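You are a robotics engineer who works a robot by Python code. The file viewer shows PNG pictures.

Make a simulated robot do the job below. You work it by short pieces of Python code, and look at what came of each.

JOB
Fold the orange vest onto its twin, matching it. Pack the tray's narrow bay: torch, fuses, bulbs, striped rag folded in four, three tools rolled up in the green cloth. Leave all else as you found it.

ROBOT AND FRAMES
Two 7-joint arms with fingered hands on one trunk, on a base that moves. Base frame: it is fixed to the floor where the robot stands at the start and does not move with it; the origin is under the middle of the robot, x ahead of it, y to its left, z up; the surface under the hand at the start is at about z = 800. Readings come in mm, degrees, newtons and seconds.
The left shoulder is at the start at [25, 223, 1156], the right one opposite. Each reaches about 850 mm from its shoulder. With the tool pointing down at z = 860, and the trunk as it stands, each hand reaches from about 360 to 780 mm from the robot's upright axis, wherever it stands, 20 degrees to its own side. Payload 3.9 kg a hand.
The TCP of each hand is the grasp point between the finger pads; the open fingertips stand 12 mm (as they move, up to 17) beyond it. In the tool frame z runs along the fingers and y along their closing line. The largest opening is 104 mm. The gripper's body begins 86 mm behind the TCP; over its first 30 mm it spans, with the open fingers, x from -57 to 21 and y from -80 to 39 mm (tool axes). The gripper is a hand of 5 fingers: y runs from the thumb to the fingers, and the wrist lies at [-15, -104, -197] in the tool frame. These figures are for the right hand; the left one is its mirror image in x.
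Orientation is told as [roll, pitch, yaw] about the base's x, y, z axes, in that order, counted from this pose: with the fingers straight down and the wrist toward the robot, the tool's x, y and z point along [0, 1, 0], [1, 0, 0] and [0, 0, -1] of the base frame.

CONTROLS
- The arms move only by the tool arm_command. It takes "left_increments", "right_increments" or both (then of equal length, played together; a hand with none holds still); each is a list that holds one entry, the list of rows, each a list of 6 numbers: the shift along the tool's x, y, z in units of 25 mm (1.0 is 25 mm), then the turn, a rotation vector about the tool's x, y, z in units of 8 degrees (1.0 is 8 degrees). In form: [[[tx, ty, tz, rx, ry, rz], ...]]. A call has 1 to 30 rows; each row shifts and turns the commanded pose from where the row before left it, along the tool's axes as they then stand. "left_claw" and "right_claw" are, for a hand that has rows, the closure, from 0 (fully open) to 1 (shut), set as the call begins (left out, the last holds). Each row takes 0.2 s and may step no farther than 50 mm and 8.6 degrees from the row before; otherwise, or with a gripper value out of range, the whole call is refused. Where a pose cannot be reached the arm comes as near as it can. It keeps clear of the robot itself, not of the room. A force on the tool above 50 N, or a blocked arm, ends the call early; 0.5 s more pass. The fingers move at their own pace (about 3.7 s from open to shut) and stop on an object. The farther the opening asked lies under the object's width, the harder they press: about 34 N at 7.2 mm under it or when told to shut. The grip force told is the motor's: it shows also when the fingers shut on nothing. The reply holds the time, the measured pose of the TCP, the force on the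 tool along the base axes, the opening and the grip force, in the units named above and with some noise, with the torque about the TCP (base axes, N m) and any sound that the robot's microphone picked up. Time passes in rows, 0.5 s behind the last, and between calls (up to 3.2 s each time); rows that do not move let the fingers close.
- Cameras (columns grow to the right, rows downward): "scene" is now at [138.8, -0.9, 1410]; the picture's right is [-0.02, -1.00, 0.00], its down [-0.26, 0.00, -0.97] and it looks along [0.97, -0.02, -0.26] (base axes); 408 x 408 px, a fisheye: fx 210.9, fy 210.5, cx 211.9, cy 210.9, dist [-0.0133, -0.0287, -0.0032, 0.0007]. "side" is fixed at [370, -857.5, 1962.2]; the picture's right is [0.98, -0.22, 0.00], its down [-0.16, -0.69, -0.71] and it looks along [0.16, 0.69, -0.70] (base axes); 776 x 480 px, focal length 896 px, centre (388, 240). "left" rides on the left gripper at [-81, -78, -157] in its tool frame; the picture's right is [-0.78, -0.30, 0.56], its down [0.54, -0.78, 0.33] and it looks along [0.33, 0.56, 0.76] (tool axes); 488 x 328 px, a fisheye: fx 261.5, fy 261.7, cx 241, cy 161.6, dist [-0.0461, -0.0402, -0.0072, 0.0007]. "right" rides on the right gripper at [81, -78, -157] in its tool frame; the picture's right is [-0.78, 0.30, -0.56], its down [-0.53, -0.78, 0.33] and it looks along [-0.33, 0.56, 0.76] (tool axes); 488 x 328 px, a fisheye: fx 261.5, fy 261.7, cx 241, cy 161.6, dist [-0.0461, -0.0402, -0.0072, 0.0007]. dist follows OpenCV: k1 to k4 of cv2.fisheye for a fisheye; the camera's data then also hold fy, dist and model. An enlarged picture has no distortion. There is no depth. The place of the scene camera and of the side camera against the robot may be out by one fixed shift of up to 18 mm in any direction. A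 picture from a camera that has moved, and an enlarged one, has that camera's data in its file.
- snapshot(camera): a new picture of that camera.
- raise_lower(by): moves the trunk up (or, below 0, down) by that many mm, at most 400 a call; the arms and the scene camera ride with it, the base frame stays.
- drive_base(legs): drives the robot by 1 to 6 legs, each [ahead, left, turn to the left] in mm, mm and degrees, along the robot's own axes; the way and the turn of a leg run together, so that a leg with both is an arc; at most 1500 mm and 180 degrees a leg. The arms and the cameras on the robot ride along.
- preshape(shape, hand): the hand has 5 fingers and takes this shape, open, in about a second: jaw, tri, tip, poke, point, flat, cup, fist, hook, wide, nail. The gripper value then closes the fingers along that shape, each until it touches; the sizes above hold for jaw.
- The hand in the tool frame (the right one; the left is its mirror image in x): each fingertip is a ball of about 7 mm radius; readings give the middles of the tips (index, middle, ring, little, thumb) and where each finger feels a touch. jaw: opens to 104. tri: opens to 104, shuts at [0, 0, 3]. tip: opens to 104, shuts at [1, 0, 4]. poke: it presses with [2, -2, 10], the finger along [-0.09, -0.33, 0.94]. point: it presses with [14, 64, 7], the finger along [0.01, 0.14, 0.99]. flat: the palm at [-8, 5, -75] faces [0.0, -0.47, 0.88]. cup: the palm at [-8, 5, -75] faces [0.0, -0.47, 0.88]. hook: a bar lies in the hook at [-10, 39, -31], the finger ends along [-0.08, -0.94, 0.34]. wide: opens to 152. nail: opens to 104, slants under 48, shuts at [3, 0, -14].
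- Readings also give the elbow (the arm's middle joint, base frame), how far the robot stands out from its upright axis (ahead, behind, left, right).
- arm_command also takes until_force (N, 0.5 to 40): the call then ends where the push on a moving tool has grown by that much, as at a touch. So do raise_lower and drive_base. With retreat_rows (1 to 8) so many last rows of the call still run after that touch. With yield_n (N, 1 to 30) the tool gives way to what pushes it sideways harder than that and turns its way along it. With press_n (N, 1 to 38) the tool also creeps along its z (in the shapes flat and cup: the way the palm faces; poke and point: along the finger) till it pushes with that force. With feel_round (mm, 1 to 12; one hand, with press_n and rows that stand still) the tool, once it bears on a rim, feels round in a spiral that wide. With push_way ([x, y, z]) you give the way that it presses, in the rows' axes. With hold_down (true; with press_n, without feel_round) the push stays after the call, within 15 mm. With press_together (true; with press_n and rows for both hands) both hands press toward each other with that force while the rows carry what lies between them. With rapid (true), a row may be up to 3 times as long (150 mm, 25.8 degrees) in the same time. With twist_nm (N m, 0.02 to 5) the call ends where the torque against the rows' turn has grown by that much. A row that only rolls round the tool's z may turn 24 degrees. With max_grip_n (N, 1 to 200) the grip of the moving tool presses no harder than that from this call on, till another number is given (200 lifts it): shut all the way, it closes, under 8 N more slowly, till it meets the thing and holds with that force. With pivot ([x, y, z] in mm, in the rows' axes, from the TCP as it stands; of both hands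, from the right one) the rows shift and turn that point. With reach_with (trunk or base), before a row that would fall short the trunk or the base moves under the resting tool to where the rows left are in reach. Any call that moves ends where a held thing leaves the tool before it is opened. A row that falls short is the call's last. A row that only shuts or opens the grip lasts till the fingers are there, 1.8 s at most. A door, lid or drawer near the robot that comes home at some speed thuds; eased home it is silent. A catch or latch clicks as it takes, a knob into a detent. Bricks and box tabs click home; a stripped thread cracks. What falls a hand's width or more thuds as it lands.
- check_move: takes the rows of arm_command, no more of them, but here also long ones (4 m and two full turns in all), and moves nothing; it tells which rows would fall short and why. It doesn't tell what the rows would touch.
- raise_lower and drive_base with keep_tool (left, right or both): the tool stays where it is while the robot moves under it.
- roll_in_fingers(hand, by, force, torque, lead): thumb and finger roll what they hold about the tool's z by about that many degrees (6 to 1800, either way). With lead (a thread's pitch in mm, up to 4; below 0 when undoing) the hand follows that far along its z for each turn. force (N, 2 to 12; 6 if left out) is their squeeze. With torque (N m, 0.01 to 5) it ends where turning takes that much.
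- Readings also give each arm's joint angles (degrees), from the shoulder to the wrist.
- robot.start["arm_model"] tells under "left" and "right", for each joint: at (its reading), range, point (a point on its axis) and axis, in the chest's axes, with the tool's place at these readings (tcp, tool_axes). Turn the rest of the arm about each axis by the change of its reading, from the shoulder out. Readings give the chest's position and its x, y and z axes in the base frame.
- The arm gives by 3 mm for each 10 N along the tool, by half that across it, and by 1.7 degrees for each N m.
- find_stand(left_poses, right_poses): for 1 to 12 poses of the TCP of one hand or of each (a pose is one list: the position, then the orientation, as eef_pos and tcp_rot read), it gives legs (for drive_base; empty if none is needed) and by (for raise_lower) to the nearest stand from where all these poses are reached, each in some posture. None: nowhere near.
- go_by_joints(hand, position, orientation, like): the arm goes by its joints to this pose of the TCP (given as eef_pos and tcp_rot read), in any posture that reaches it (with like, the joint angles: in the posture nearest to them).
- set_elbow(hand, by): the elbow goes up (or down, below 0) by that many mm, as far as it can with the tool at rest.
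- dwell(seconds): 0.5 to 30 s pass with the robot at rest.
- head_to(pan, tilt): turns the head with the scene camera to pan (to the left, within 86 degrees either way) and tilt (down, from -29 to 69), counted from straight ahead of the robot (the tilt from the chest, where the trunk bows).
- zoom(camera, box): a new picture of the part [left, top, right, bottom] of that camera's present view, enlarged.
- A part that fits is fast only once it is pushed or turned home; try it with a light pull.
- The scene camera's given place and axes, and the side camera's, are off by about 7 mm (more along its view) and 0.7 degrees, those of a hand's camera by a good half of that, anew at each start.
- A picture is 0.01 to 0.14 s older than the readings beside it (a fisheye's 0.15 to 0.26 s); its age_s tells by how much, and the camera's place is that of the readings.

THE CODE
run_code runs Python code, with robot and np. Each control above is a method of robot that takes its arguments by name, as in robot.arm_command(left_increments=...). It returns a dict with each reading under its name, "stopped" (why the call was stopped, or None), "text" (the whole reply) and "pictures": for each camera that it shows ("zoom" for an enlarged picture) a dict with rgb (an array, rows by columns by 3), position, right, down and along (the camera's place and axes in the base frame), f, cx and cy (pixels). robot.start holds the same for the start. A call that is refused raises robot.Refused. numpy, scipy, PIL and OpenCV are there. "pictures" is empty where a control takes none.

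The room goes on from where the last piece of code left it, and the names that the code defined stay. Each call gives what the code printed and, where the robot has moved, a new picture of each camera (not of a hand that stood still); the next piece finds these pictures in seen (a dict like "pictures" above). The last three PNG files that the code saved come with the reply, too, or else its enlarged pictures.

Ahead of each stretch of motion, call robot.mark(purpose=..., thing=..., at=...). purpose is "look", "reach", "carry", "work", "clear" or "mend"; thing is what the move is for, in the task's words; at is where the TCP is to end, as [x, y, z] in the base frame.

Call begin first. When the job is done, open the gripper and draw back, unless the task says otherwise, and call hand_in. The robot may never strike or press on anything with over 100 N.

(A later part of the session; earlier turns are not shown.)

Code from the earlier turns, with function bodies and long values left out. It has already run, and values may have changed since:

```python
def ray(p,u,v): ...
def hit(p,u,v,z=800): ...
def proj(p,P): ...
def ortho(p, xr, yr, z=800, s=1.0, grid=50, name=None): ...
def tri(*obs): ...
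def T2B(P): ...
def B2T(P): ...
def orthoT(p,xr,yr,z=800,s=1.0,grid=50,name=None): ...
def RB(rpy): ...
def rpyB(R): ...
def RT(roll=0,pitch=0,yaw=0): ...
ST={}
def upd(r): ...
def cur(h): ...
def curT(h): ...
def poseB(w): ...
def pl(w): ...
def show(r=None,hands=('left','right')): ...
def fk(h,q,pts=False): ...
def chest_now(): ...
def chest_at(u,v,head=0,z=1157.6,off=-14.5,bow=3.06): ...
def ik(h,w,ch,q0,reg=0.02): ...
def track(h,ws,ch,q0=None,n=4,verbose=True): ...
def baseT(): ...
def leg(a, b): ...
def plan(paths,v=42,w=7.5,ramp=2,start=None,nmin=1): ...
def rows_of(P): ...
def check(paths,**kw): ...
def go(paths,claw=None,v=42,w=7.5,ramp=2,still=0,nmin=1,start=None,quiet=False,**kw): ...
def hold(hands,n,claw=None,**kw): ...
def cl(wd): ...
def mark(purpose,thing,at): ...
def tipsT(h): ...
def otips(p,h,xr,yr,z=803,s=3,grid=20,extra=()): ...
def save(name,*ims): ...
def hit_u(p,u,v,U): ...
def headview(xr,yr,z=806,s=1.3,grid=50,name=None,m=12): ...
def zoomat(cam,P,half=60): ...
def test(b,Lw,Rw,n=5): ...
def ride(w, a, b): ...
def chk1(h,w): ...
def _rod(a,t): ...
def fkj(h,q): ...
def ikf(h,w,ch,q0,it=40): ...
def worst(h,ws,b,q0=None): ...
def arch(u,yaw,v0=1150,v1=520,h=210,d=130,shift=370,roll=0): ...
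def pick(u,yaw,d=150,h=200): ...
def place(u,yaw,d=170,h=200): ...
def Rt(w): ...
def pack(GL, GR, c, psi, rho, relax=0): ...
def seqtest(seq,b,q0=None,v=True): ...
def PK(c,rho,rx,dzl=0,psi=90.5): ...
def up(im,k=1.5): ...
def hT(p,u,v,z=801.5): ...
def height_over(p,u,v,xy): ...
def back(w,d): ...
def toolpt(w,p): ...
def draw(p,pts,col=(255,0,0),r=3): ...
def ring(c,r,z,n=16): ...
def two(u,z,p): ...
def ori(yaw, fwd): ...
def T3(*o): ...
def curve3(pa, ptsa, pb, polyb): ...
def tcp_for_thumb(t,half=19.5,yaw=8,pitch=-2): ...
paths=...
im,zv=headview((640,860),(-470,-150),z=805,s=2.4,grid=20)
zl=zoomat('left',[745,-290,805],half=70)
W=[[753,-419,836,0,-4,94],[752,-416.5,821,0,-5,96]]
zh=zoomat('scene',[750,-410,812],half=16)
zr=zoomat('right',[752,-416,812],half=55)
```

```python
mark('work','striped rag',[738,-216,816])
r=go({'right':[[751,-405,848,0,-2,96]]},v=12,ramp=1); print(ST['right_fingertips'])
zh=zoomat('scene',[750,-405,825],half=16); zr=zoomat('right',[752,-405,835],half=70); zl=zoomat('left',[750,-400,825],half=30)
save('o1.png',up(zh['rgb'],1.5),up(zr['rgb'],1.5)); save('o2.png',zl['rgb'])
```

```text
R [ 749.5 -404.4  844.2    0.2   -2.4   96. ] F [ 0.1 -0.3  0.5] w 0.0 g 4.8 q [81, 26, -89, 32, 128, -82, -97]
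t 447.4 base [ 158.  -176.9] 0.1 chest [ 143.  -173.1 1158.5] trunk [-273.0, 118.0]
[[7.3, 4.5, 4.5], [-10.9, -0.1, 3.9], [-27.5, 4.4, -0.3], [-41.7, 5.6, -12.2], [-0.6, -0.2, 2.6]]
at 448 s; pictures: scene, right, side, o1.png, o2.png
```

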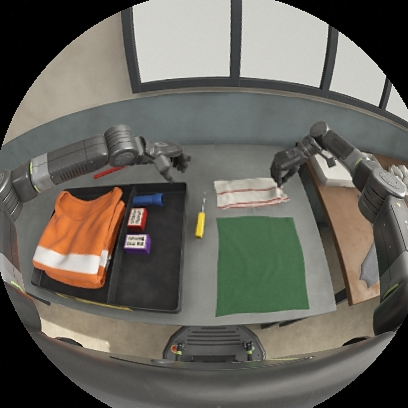

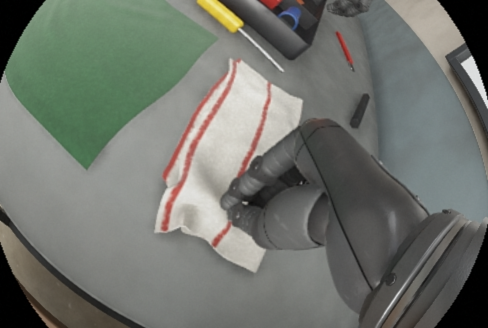

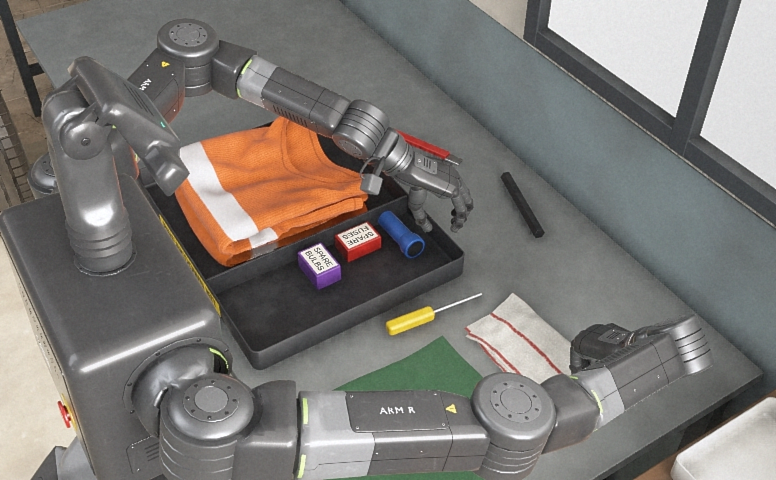

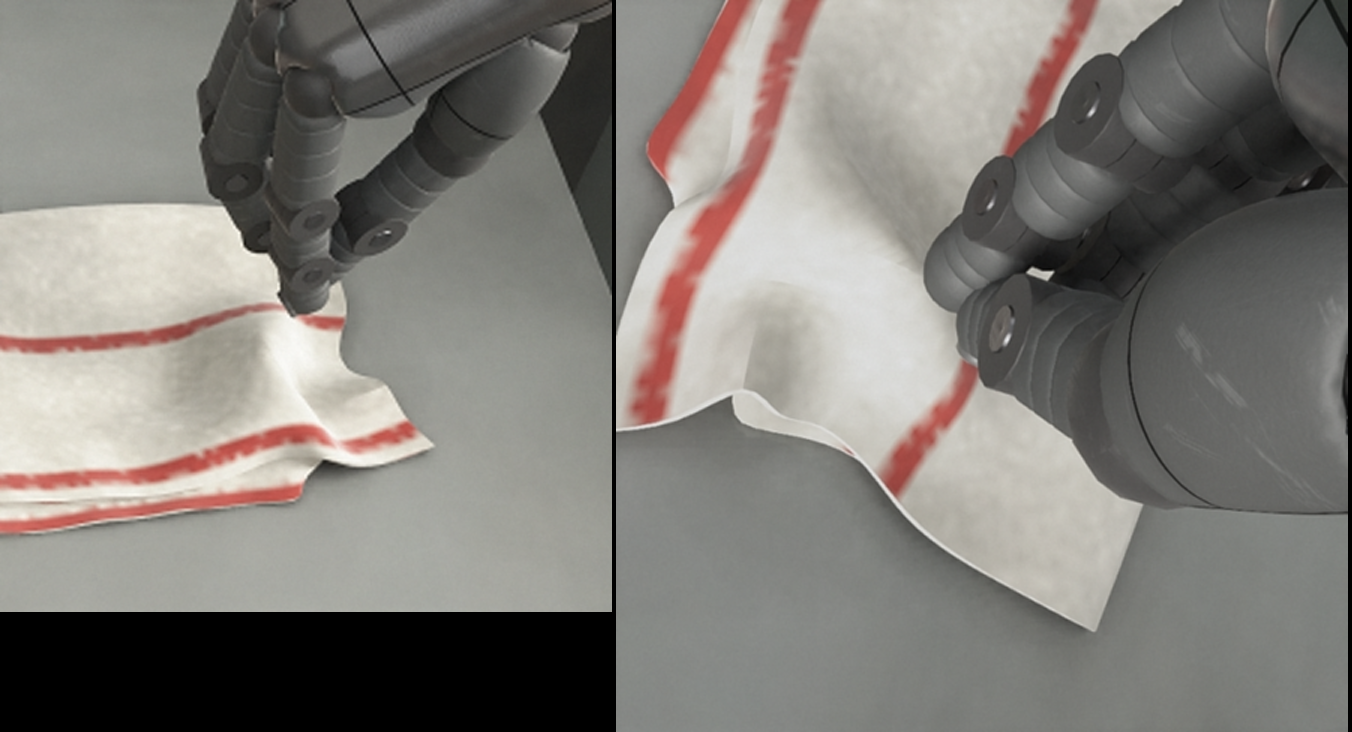

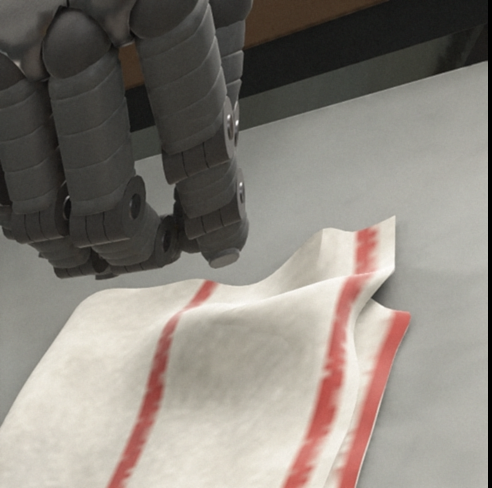

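```python
ch=chest_now()
LW=[[730,-170,890,0,-4,-68],[738.5,-217,835,0,-2,-83.5]]
RW=[[700,-430,900,10,0,60],[620,-430,960,30,0,15]]
track('left',LW+[[738.5,-217,813,0,-2,-83.5],[720,-250,1000]+ori(-70,10),[660,-180,1170]+ori(-50,25)],ch)
track('right',RW+[[580,-330,1010,60,0,-35],[625,-205,1010,70,0,-50],[580,-245,940,70,0,-50]],ch)
check({'left':LW,'right':RW},v=30)
im,zv=headview((640,860),(-470,-150),z=805,s=2.4,grid=20)
save('o1.png',im)
```

```text
l [ 730. -170.  890.    0.   -4.  -68.] err 0 0 [ 81  23 -85  72  96 -49 -26] elbow [ 485.  158. 1097.] wrist [ 700.  -55. 1080.]
l [ 738.5 -217.   835.     0.    -2.   -83.5] err 0 0 [ 76   7 -81  47 105 -58 -55] elbow [ 496.   70. 1067.] wrist [ 741. -105. 1029.]
l [ 738.5 -217.   813.     0.    -2.   -83.5] err 0 0 [ 75   6 -81  44 105 -57 -58] elbow [ 493.   63. 1056.] wrist [ 741. -105. 1007.]
l [ 720.  -250.  1000.     9.4   -3.4  -70.3] err 0 0 [ 94  14 -85  76  87 -54 -11] elbow [ 504.  109. 1164.] wrist [ 665. -147. 1191.]
l [ 660.  -180.  1170.    19.7  -15.8  -52.7] err 0 0 [111  30 -80 107  69 -65  29] elbow [ 460.  195. 1250.] wrist [ 526.  -90. 1325.]
r [ 700. -430.  900.   10.    0.   60.] err 0 0 [ 88  51 -94  72 123 -60 -46] elbow [ 405. -637. 1136.] wrist [ 690. -545. 1092.]
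r [ 620. -430.  960.   30.    0.   15.] err 0 0 [  97   75 -101  108  107  -40   18] elbow [ 284. -709. 1159.] wrist [ 548. -565. 1123.]
r [ 580. -330. 1010.   60.    0.  -35.] err 26 2 [ 80  72 -93 141  10 -55 152] elbow [ 301. -702. 1128.] wrist [ 420. -426. 1090.]
r [ 625. -205. 1010.   70.    0.  -50.] err 0 0 [  74   31  -93  133   -5 -101  169] elbow [ 458. -547. 1061.] wrist [ 412. -247. 1063.]
r [ 580. -245.  940.   70.    0.  -50.] err 0 0 [ 58  39 -97 137 -24 -98 169] elbow [ 399. -589. 1002.] wrist [ 367. -287.  993.]
14 rows; every row is in reach
left fingertips at the last pose, as now bent (base frame): [[773.0, 6.0, 831.0], [788.0, 13.0, 831.0], [803.0, 20.0, 835.0], [817.0, 25.0, 847.0], [759.0, 49.0, 831.0]]
right fingertips at the last pose, as now bent (base frame): [[724.0, -201.0, 959.0], [731.0, -218.0, 951.0], [742.0, -229.0, 946.0], [752.0, -244.0, 949.0], [723.0, -213.0, 958.0]]
at 448 s; pictures: scene, side, o1.png
```

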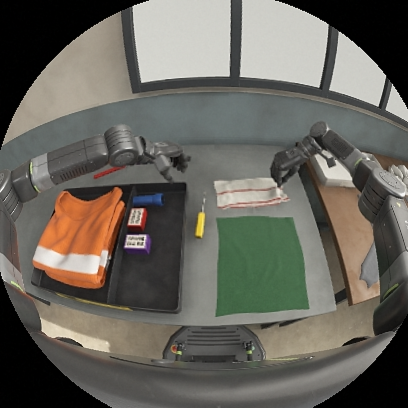

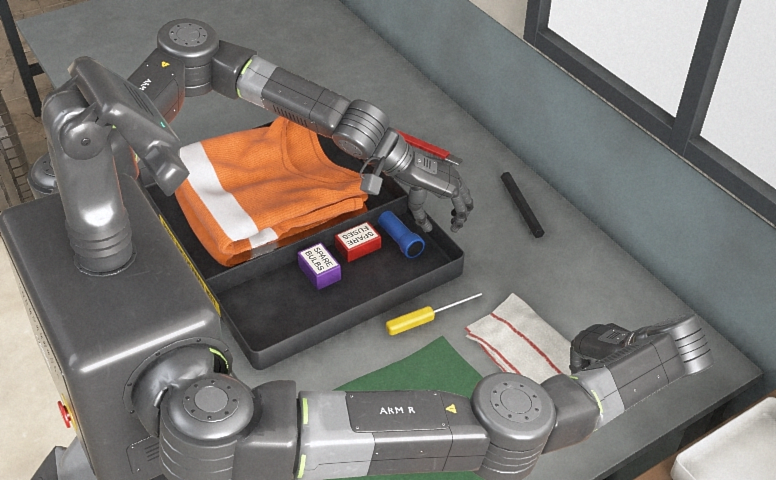

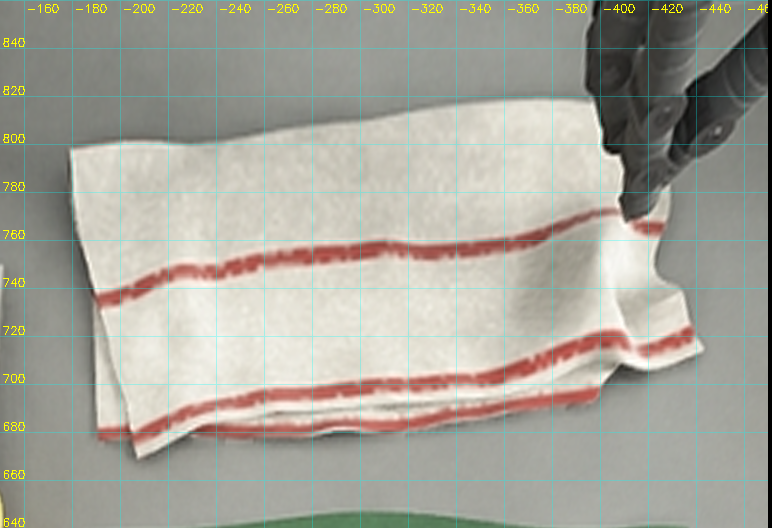

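```python
LW=[[730,-175,890,0,-4,-68],[738.5,-221,836,0,-2,-83.5],[738.5,-221.5,822,0,-2,-83.5]]
RW=[[720,-430,910,10,0,60],[690,-440,975,35,0,25],[690,-440,980,40,0,20]]
check({'left':LW,'right':RW},v=30)
mark('reach','striped rag',[738.5,-221.5,813])
r=go({'left':LW,'right':RW},claw={'left':cl(41),'right':cl(40)},v=30); print(tipsT('left'))
zl=zoomat('left',[738,-220,805],half=80)
save('o1.png',otips(zl,'left',(660,820),(-300,-150),z=805,s=3.5),zl['rgb'])
```

```text
14 rows; every row is in reach
left fingertips at the last pose, as now bent (base frame): [[774.0, 2.0, 818.0], [790.0, 9.0, 818.0], [804.0, 16.0, 822.0], [818.0, 21.0, 834.0], [761.0, 45.0, 818.0]]
right fingertips at the last pose, as now bent (base frame): [[793.0, -188.0, 981.0], [800.0, -204.0, 970.0], [811.0, -213.0, 962.0], [823.0, -227.0, 962.0], [793.0, -200.0, 979.0]]
L [ 738.  -221.8  821.5   -0.2   -1.7  -83.4] F [ 0.3 -0.5  0.1] w 38.4 g 0.0 q [78, 6, -86, 45, 110, -55, -57]
R [ 689.9 -440.6  980.3   39.6   -0.1   20.4] F [1.4 0.8 0.1] w 41.4 g 0.0 q [92, 63, -94, 82, 134, -50, -6]
t 450.9 base [ 158.  -176.9] 0.1 chest [ 142.5 -175.2 1159.3] trunk [-273.0, 118.0]
[[ 735.1 -250.1  818.9]
 [ 752.8 -247.7  818.9]
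 [ 768.5 -246.6  822.6]
 [ 782.7 -246.7  834.4]
 [ 735.2 -194.4  817.9]]
at 451 s; pictures: scene, right, left, side, o1.png
```

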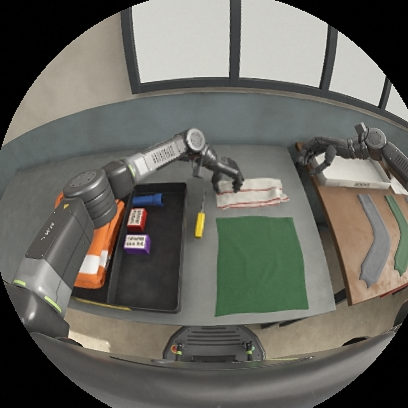

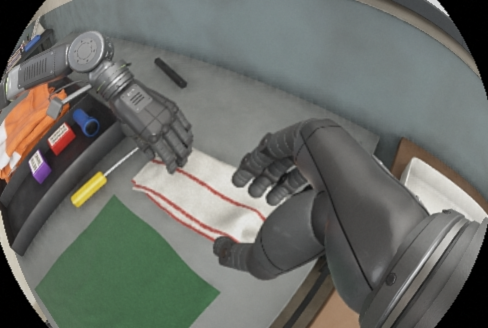

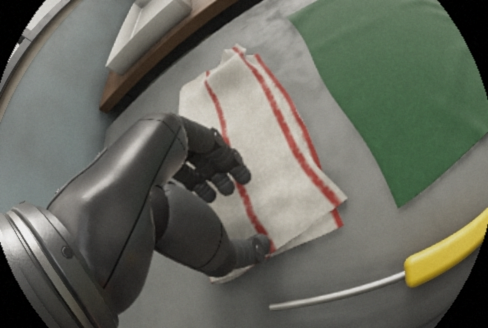

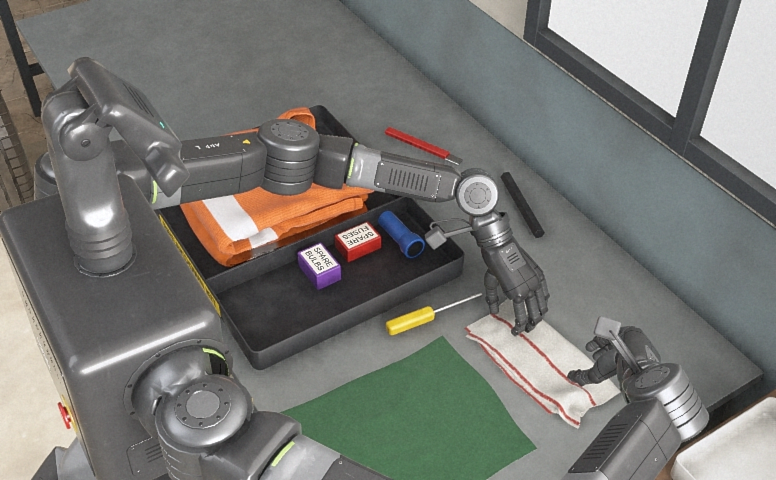

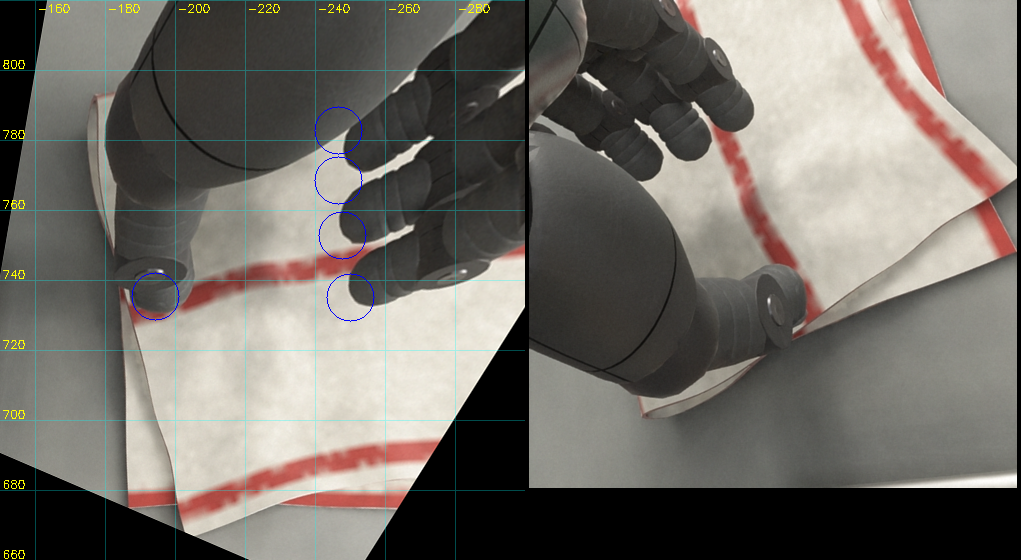

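```python
r=go({'left':[[738,-219.5,817,0,-1,-83.5]]},v=8,ramp=0,quiet=True)
r=hold(['left'],4,press_n=10); print(tipsT('left'))
r=hold(['left'],10,claw={'left':1},press_n=10); print(tipsT('left')); print(ST['left_fingertips'])
zh=zoomat('scene',[738,-220,815],half=20); zl=zoomat('left',[738,-220,815],half=70)
save('o1.png',up(zh['rgb'],1.5),up(zl['rgb'],1.5))
```

```text
L [ 738.5 -219.8  812.6   -0.1   -1.   -83.3] F [-0.3  0.5 10.4] w 39.6 g 0.0 q [78, 5, -89, 43, 112, -54, -58]
t 453.2 base [ 158.  -176.9] 0.1 chest [ 141.2 -174.9 1158.2] trunk [-273.0, 118.0]
[[ 735.6 -248.   809.7]
 [ 753.3 -245.6  809.7]
 [ 769.  -244.5  813.4]
 [ 783.3 -244.7  825.3]
 [ 736.1 -190.8  809.3]]
L [ 738.7 -220.3  812.4    0.    -1.4  -83.4] F [-0.1  0.6 10.6] w 0.0 g 34.2 q [78, 5, -89, 43, 113, -54, -59]
t 457.4 base [ 158.  -176.9] 0.1 chest [ 141.2 -174.8 1158.1] trunk [-273.0, 118.0]
[[ 731.7 -224.9  807.3]
 [ 749.5 -220.2  808. ]
 [ 765.1 -217.1  812.8]
 [ 780.2 -217.6  824.4]
 [ 737.  -212.6  809.6]]
[[-7.5, 3.7, 5.2], [10.8, 1.1, 4.4], [26.6, -0.1, -0.4], [41.6, 2.4, -11.9], [-0.8, -7.9, 2.6]]
at 457 s; pictures: scene, left, side, o1.png
```

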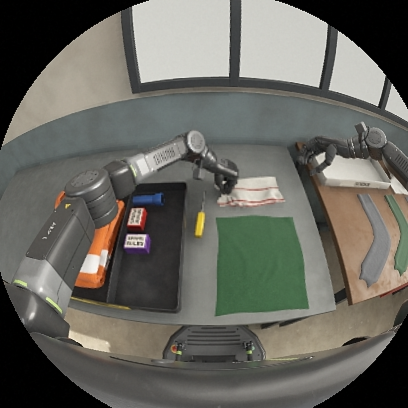

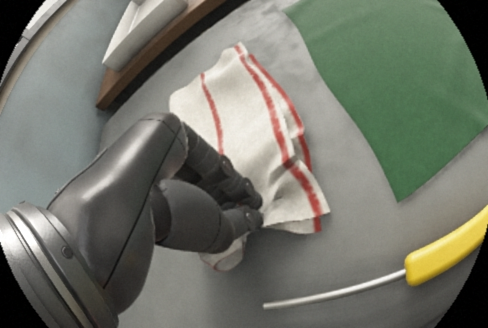

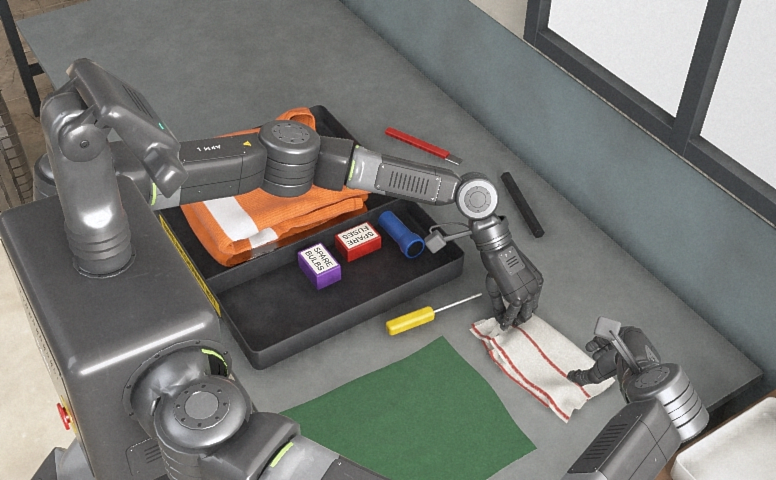

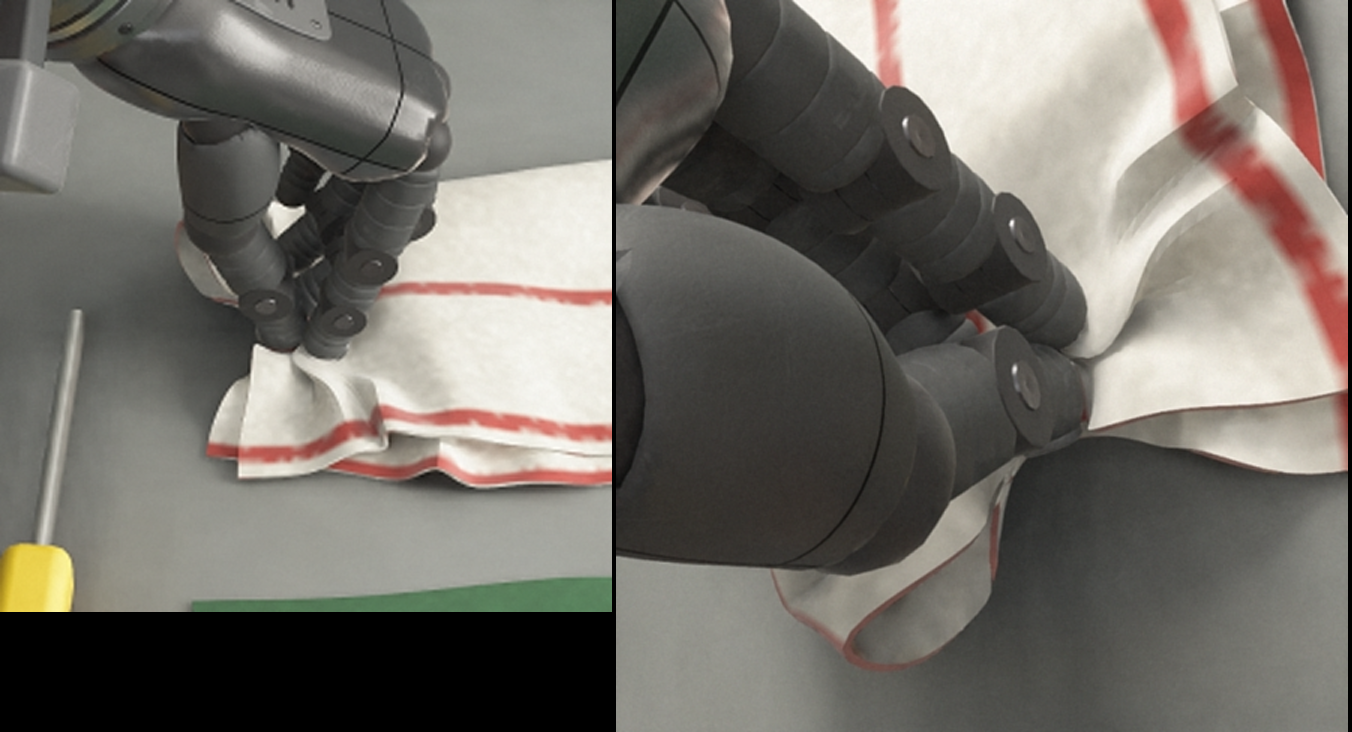

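```python
mark('carry','striped rag',[700,-170,1185])
r=go({'left':[[739,-226,850,0,-1,-83],[738,-245,900]+ori(-80,4)]},v=16,ramp=1); print(ST['left_fingertips'])
zh=zoomat('scene',[738,-280,850],half=40); zl=zoomat('left',[738,-250,870],half=110); zr=zoomat('right',[738,-290,850],half=70)
save('o1.png',up(zh['rgb'],1.2),zl['rgb'],zr['rgb'])
```

```text
L [ 737.3 -244.5  894.5    3.9   -0.5  -80.3] F [-0.  -0.6  0.1] w 0.0 g 33.9 q [87, 8, -92, 56, 107, -51, -41]
t 459.2 base [ 158.  -176.9] 0.1 chest [ 142.6 -175.1 1158.2] trunk [-273.0, 118.0]
[[-7.1, 2.4, 3.8], [11.4, 0.9, 5.1], [26.6, -0.1, -0.4], [41.6, 2.4, -11.9], [0.2, -5.6, 2.9]]
at 460 s; pictures: scene, left, side, o1.png
```

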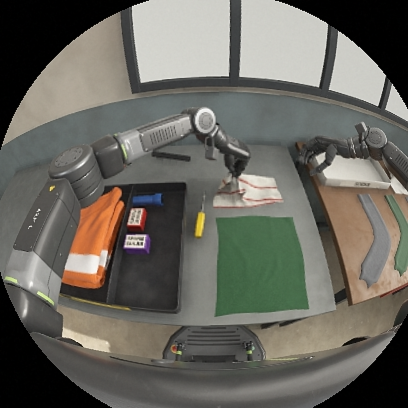

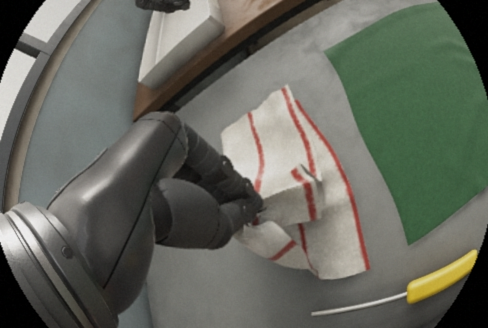

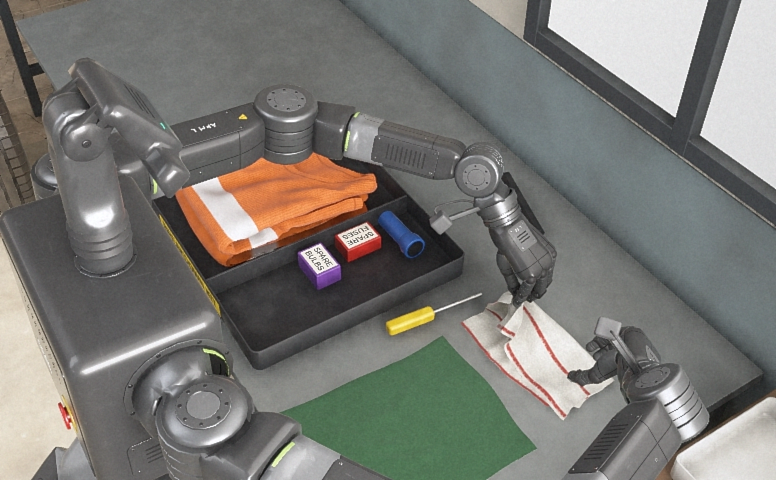

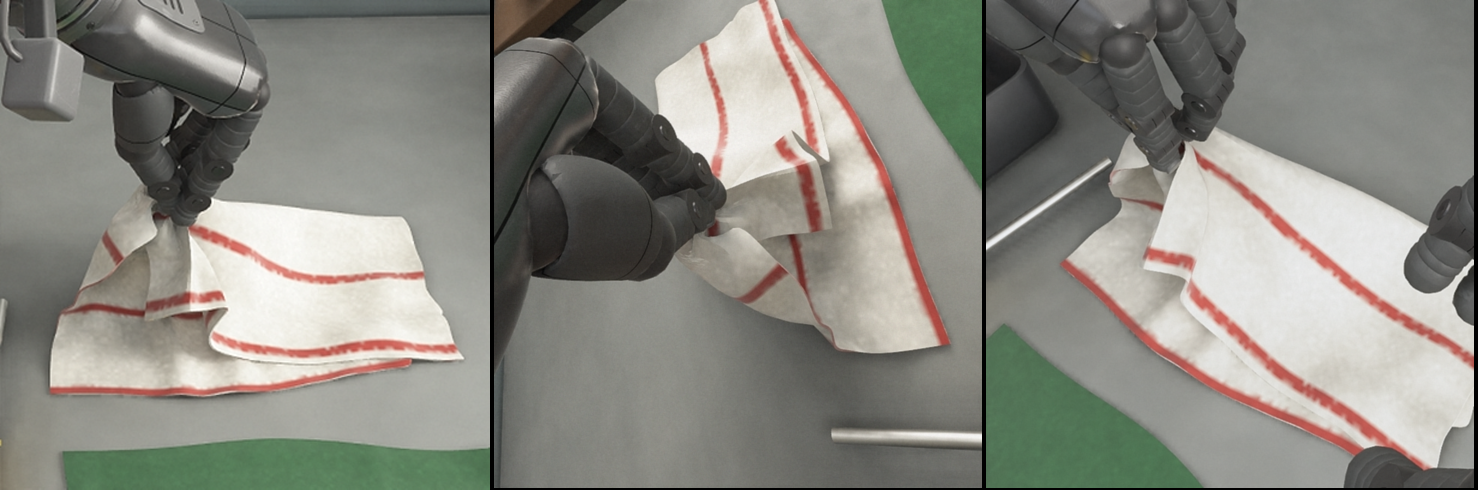

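```python
mark('mend','striped rag',[738,-235,814])
r=go({'left':[[738,-232,858,0,-1,-83],[738,-232,822,0,-3,-83.5]]},v=14,ramp=1)
im,zv=headview((640,860),(-470,-150),z=805,s=2.4,grid=20)
zl=zoomat('left',[735,-230,810],half=90)
save('o1.png',im,zl['rgb']); print(ST['left_moment'])
```

```text
L [ 738.4 -231.7  821.6    0.    -2.8  -83.4] F [ 0.3 -0.2  0.3] w 0.0 g 33.9 q [77, 5, -86, 44, 111, -54, -57]
t 462.1 base [ 158.  -176.9] 0.1 chest [ 142.8 -175.1 1158.2] trunk [-273.0, 118.0]
[0.04, 0.06, -0.02]
at 462 s; pictures: scene, left, side, o1.png
```

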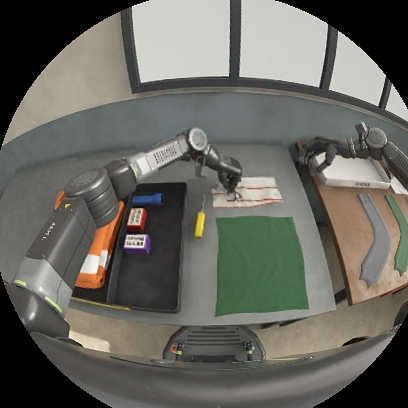

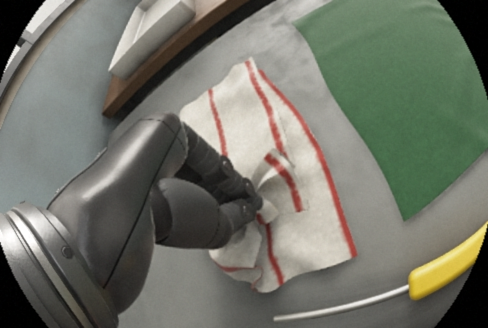

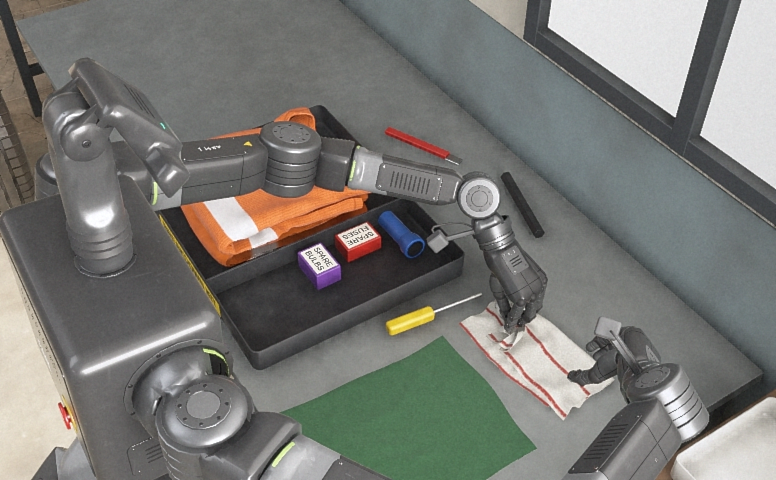

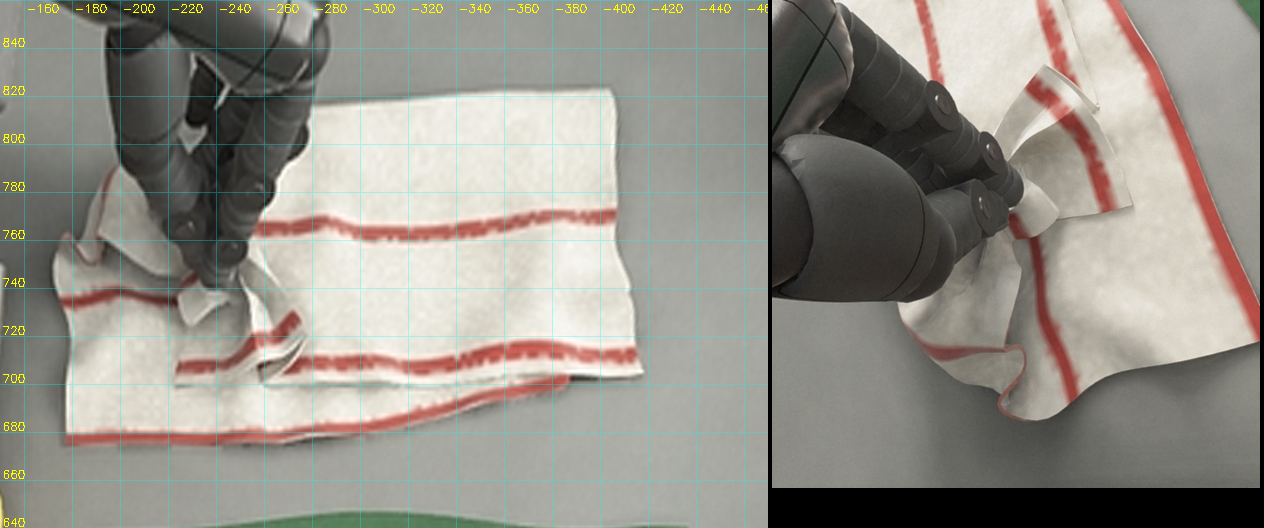

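```python
r=go({'left':[[727,-236,820,0,-7,-88],[727,-236.5,815.5,0,-7,-88]]},v=6,w=3,ramp=0,quiet=True)
r=hold(['left'],7,press_n=2.2); print(tipsT('left')[[0,1,4]], B2T(np.array(ST['left_moment'])))
c=curT('left')
r=go({'left':[[c[0]-1,c[1]+29,c[2],0,-2.5,-88]]},claw={'left':cl(55)},v=2.8,ramp=0,press_n=2.0); print(tipsT('left')[[0,1,4]], B2T(np.array(ST['left_moment'])))
im,zv=headview((640,860),(-470,-150),z=805,s=2.4,grid=20)
zl=zoomat('left',[730,-210,810],half=90)
save('o1.png',im,zl['rgb'])
```

```text
L [ 727.6 -236.6  817.1    0.2   -7.   -87.8] F [0.5 0.2 1.9] w 0.0 g 33.8 q [76, 6, -85, 45, 115, -54, -65]
t 464.6 base [ 158.  -176.9] 0.1 chest [ 142.4 -175.  1158.3] trunk [-273.0, 118.0]
[[ 720.7 -239.7  813.6]
 [ 739.5 -237.2  813.4]
 [ 727.6 -236.   814.7]] [ 0.   0.1 -0. ]
L [ 726.5 -208.1  813.     0.    -2.6  -88.1] F [ 0.5 -0.7  1.5] w 53.6 g 0.0 q [77, 9, -87, 47, 113, -56, -63]
t 467.4 base [ 158.  -176.9] 0.1 chest [ 142.5 -175.1 1158.3] trunk [-273.0, 118.0]
[[ 722.5 -242.1  810.6]
 [ 737.9 -242.6  810.5]
 [ 724.9 -174.1  808.1]] [ 0.   0.1 -0. ]
at 467 s; pictures: scene, left, side, o1.png
```

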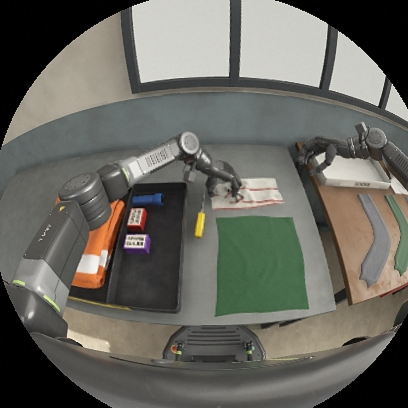

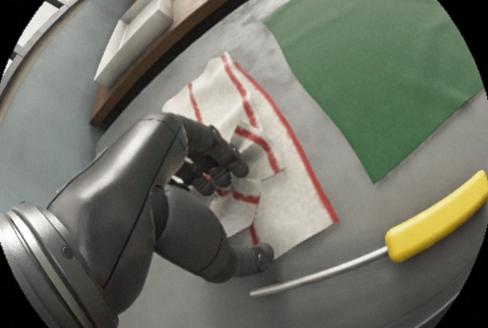

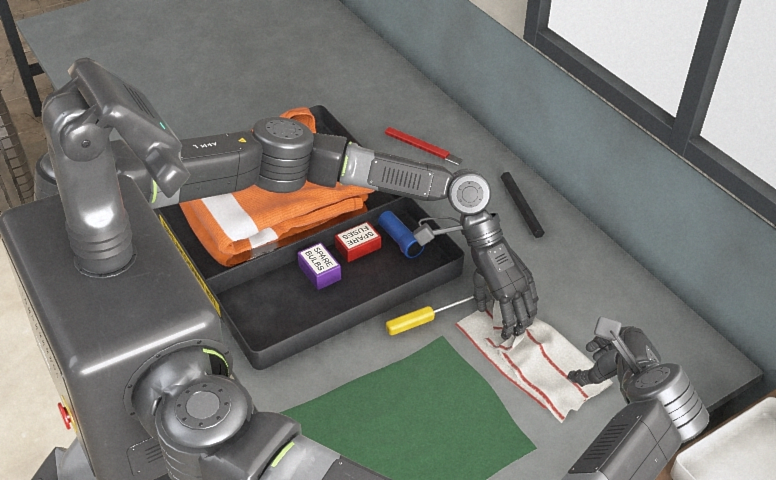

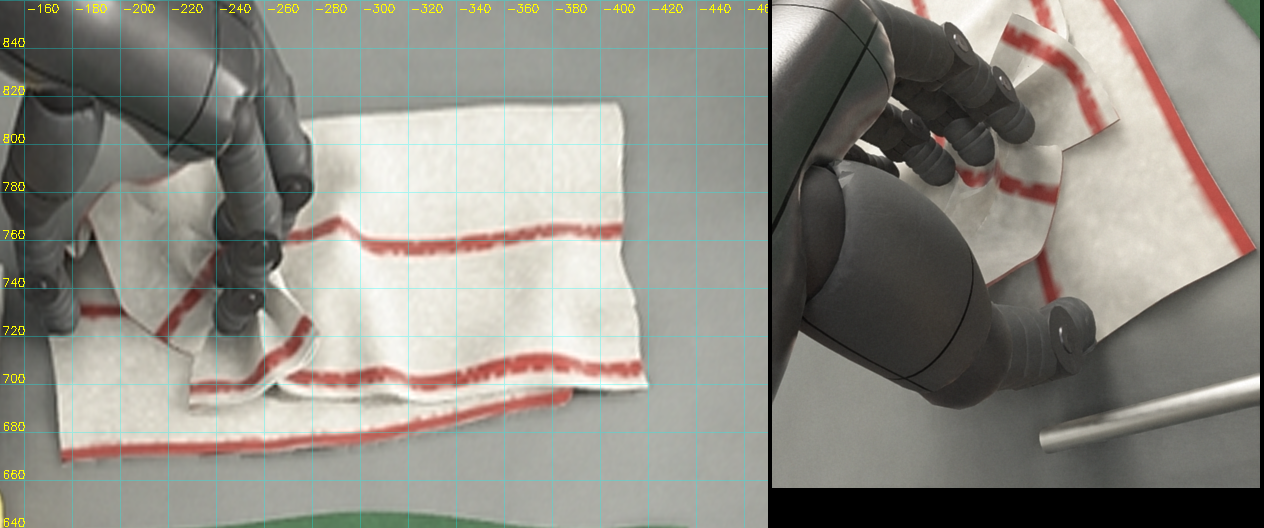

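```python
r=go({'left':[[724,-211,850,0,0,-88]]},v=16,ramp=1,quiet=True)
paths={'left':[[712,-224,858,0,0,-88],[705,-229,845,0,2,-88],[705,-229,838,0,2,-88]],
       'right':[[735,-390,900,15,0,35],[757,-352,840,0,-1,42],[757,-352,821,0,-1.5,42]]}
check(paths,v=28)
mark('mend','striped rag',[757,-352,813])
r=go(paths,claw={'left':cl(6)},v=28)
r=hold(['right'],5,press_n=7,hold_down=True)
print(tipsT('left'),tipsT('right'))
im,zv=headview((640,860),(-470,-150),z=805,s=2.4,grid=20)
zl=zoomat('left',[715,-225,810],half=80); zr=zoomat('right',[730,-240,810],half=60)
save('o1.png',im,otips(zl,'left',(650,800),(-300,-160),z=807,s=3.5)); save('o2.png',zl['rgb'],zr['rgb'])
```

```text
10 rows; every row is in reach
left fingertips at the last pose, as now bent (base frame): [[748.0, -27.0, 832.0], [764.0, -22.0, 832.0], [780.0, -17.0, 836.0], [795.0, -14.0, 848.0], [729.0, 39.0, 836.0]]
right fingertips at the last pose, as now bent (base frame): [[839.0, -66.0, 817.0], [853.0, -75.0, 817.0], [869.0, -83.0, 821.0], [882.0, -88.0, 833.0], [817.0, -117.0, 817.0]]
L [ 705.3 -229.3  837.6   -0.1    2.   -88.1] F [ 0.2 -0.5  0.1] w 5.8 g 0.0 q [81, 8, -91, 55, 109, -56, -51]
R [ 757.6 -352.4  820.7    0.    -1.6   41.6] F [ 0.2 -0.3  0.3] w 41.4 g 0.1 q [87, 39, -107, 75, 97, -30, -9]
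t 471.0 base [ 158.  -176.9] 0.1 chest [ 143.  -174.3 1159.2] trunk [-273.0, 118.0]
R [ 758.6 -351.8  813.9    0.    -1.4   41.5] F [-0.9 -1.2  7. ] w 37.3 g 5.8 q [86, 38, -107, 74, 97, -30, -10]
t 472.6 base [ 158.  -176.9] 0.1 chest [ 141.7 -174.1 1159.2] trunk [-273.0, 118.0]
[[ 699.  -239.2  833.2]
 [ 716.7 -238.7  833.3]
 [ 733.4 -239.2  836.3]
 [ 747.5 -241.4  849.2]
 [ 705.2 -218.6  835.6]] [[ 774.3 -330.8  810.3]
 [ 785.9 -342.2  810.9]
 [ 794.4 -357.2  814.6]
 [ 805.5 -367.4  826.8]
 [ 739.3 -369.4  811.2]]
at 473 s; pictures: scene, right, left, side, o1.png, o2.png
```

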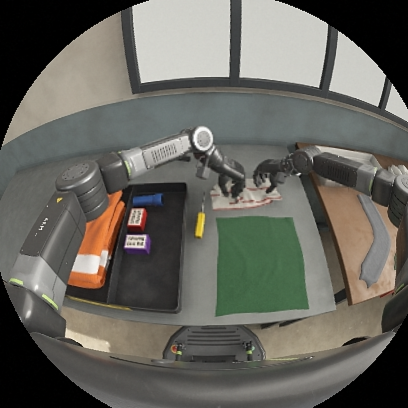

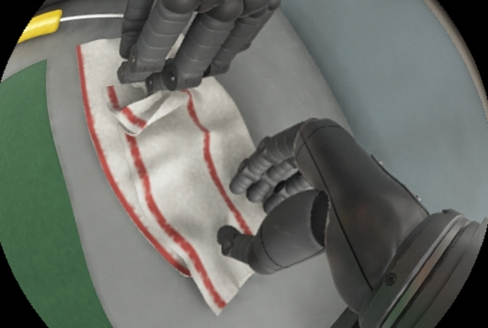

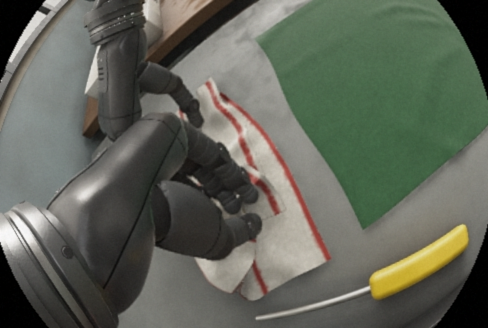

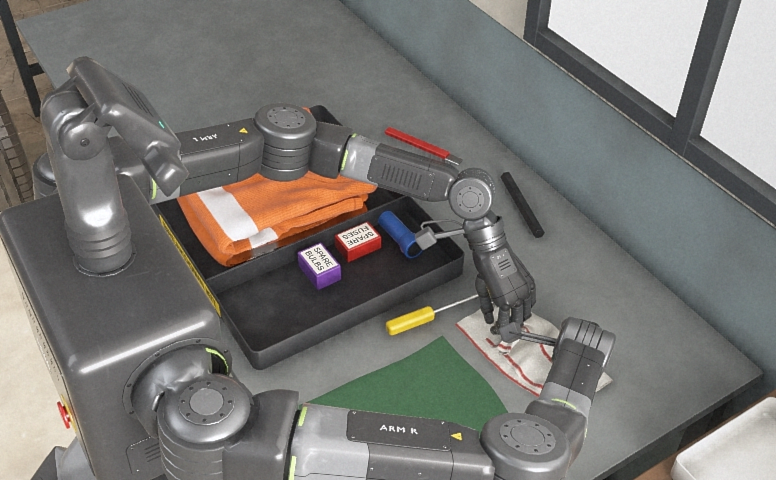

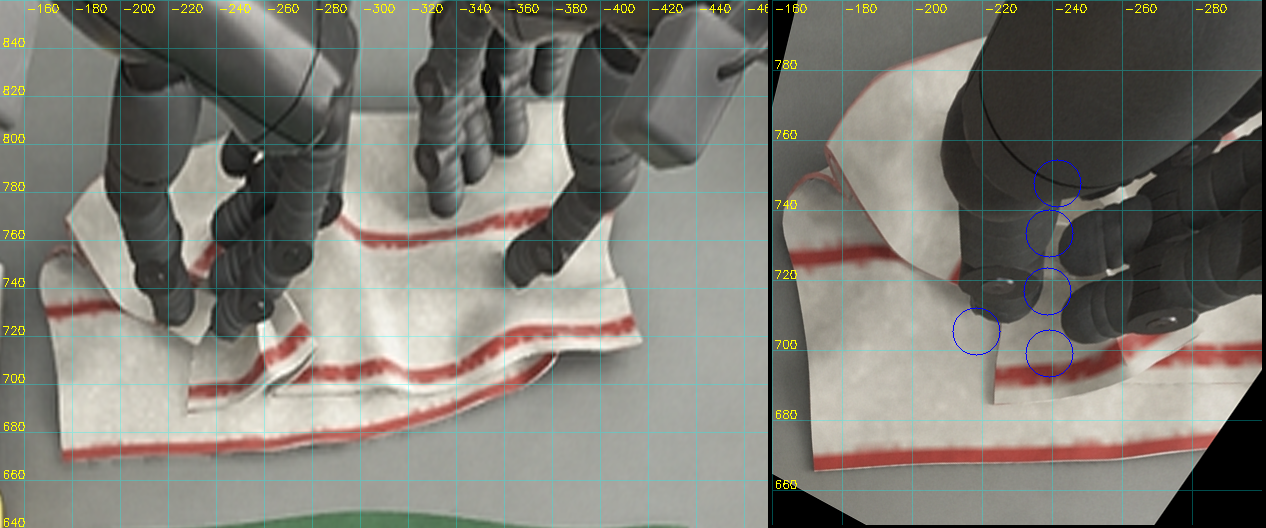

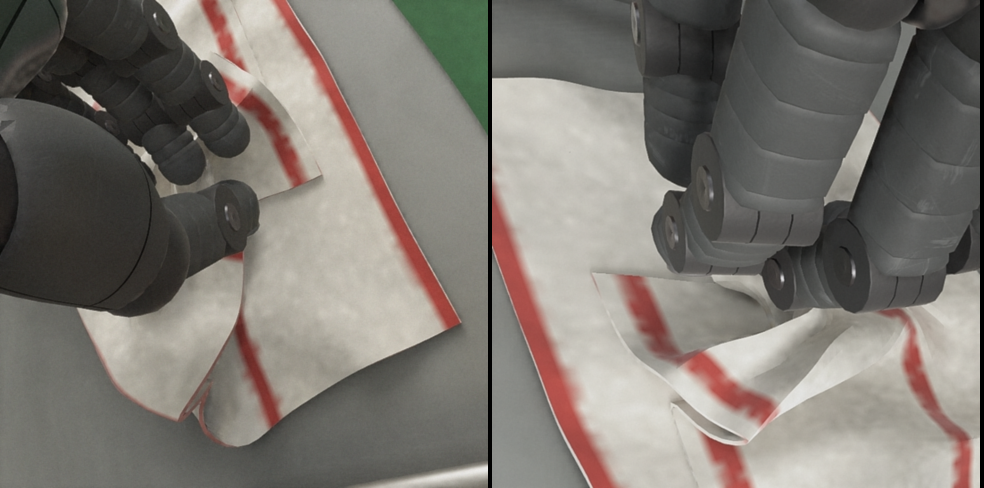

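```python
r=go({'left':[[702,-224.5,816,0,6,-88]]},v=8,ramp=0,quiet=True)
r=hold(['left'],5,press_n=3); print(tipsT('left')[[0,1,4]])
c=curT('left')
r=go({'left':[[c[0]-8,c[1]+30,c[2],0,6,-88],[c[0]-17,c[1]+50,c[2],0,6,-88]]},v=5,ramp=1,press_n=2.5); print(tipsT('left')[[0,1,4]])
im,zv=headview((640,860),(-470,-130),z=805,s=2.3,grid=20)
zl=zoomat('left',[715,-205,810],half=80); zr=zoomat('right',[730,-230,810],half=60)
save('o1.png',im); save('o2.png',zl['rgb'],zr['rgb'])
```

```text
L [ 702.2 -224.2  813.6   -0.1    6.1  -88. ] F [ 0.1 -0.7  2.2] w 5.8 g 0.1 q [80, 6, -93, 53, 106, -56, -50]
t 475.5 base [ 158.  -176.9] 0.1 chest [ 141.7 -174.1 1159.2] trunk [-273.0, 118.0]
[[ 696.2 -233.9  808.2]
 [ 713.9 -233.4  808.3]
 [ 702.3 -213.4  812. ]]
L [ 685.8 -174.5  814.3   -0.1    6.   -88. ] F [ 0.9 -2.3  2.7] w 4.8 g 0.1 q [80, 16, -93, 65, 104, -56, -47]
t 478.6 base [ 158.  -176.9] 0.1 chest [ 141.6 -173.9 1159.2] trunk [-273.0, 118.0]
[[ 680.2 -184.6  808.6]
 [ 697.5 -183.7  809. ]
 [ 685.9 -163.8  812.7]]
at 479 s; pictures: scene, right, left, side, o1.png, o2.png
```

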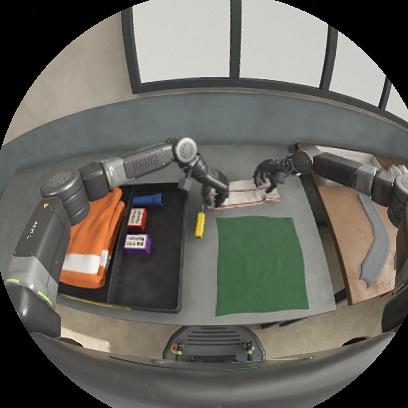

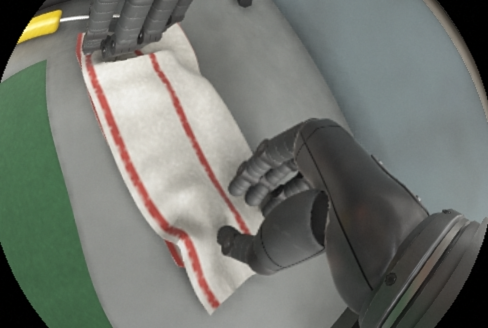

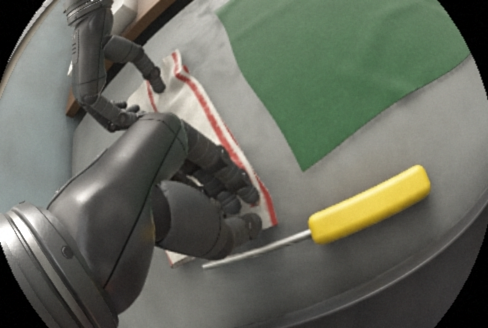

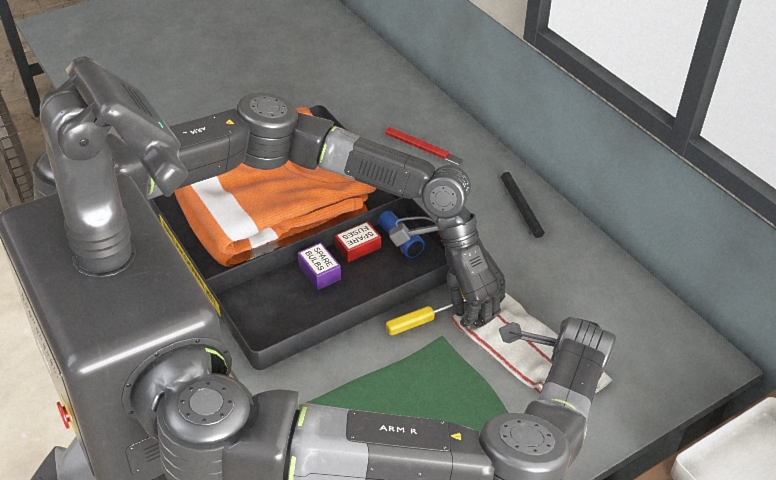

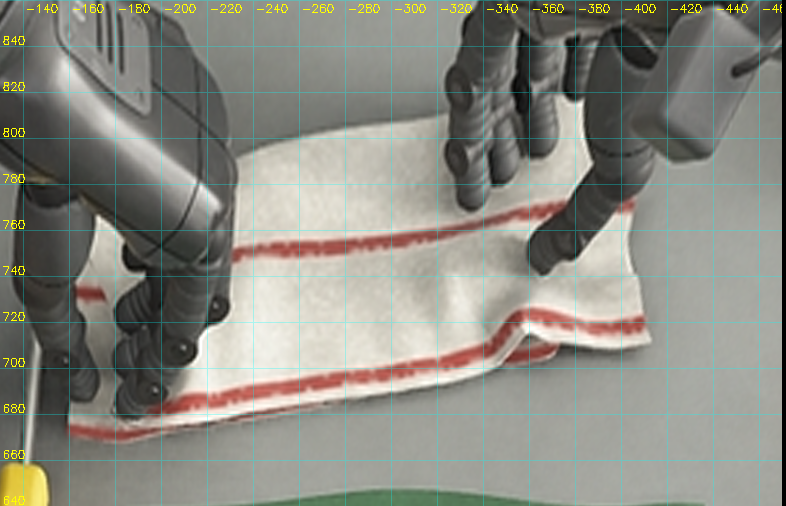

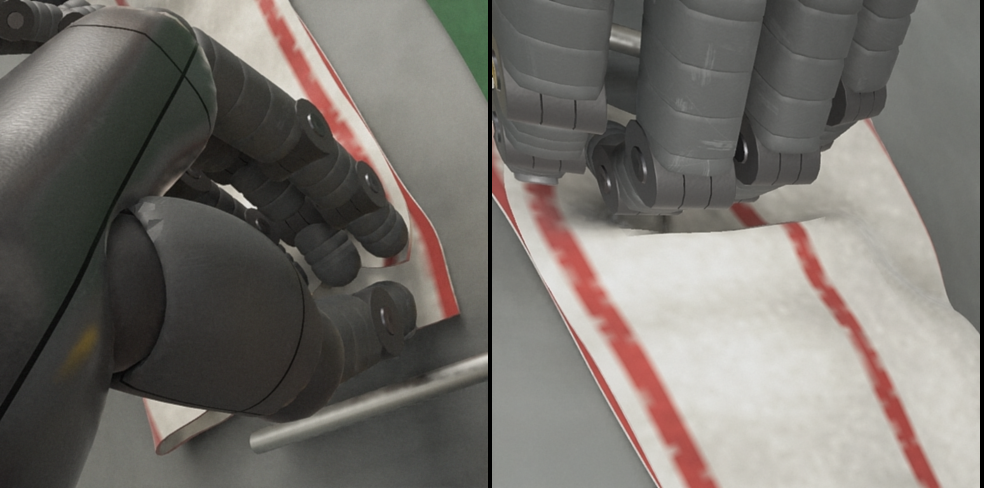

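```python
r=go({'left':[[690,-174,835,0,6,-88],[730,-176,840,0,6,-86]]},v=14,ramp=1)
im,zv=headview((640,860),(-470,-130),z=805,s=2.3,grid=20)
zl=zoomat('left',[725,-195,810],half=80); zr=zoomat('right',[730,-200,810],half=45)
save('o1.png',im,otips(zl,'left',(650,800),(-270,-130),z=805,s=3.5)); save('o2.png',zl['rgb'],zr['rgb'])
```

```text
L [ 729.3 -174.8  839.     0.1    6.2  -86.2] F [ 0.1 -0.6  0.1] w 5.5 g 0.1 q [81, 11, -89, 51, 106, -61, -53]
t 480.2 base [ 158.  -176.9] 0.1 chest [ 142.1 -173.9 1159.2] trunk [-274.0, 117.0]
at 480 s; pictures: scene, left, side, o1.png, o2.png
```

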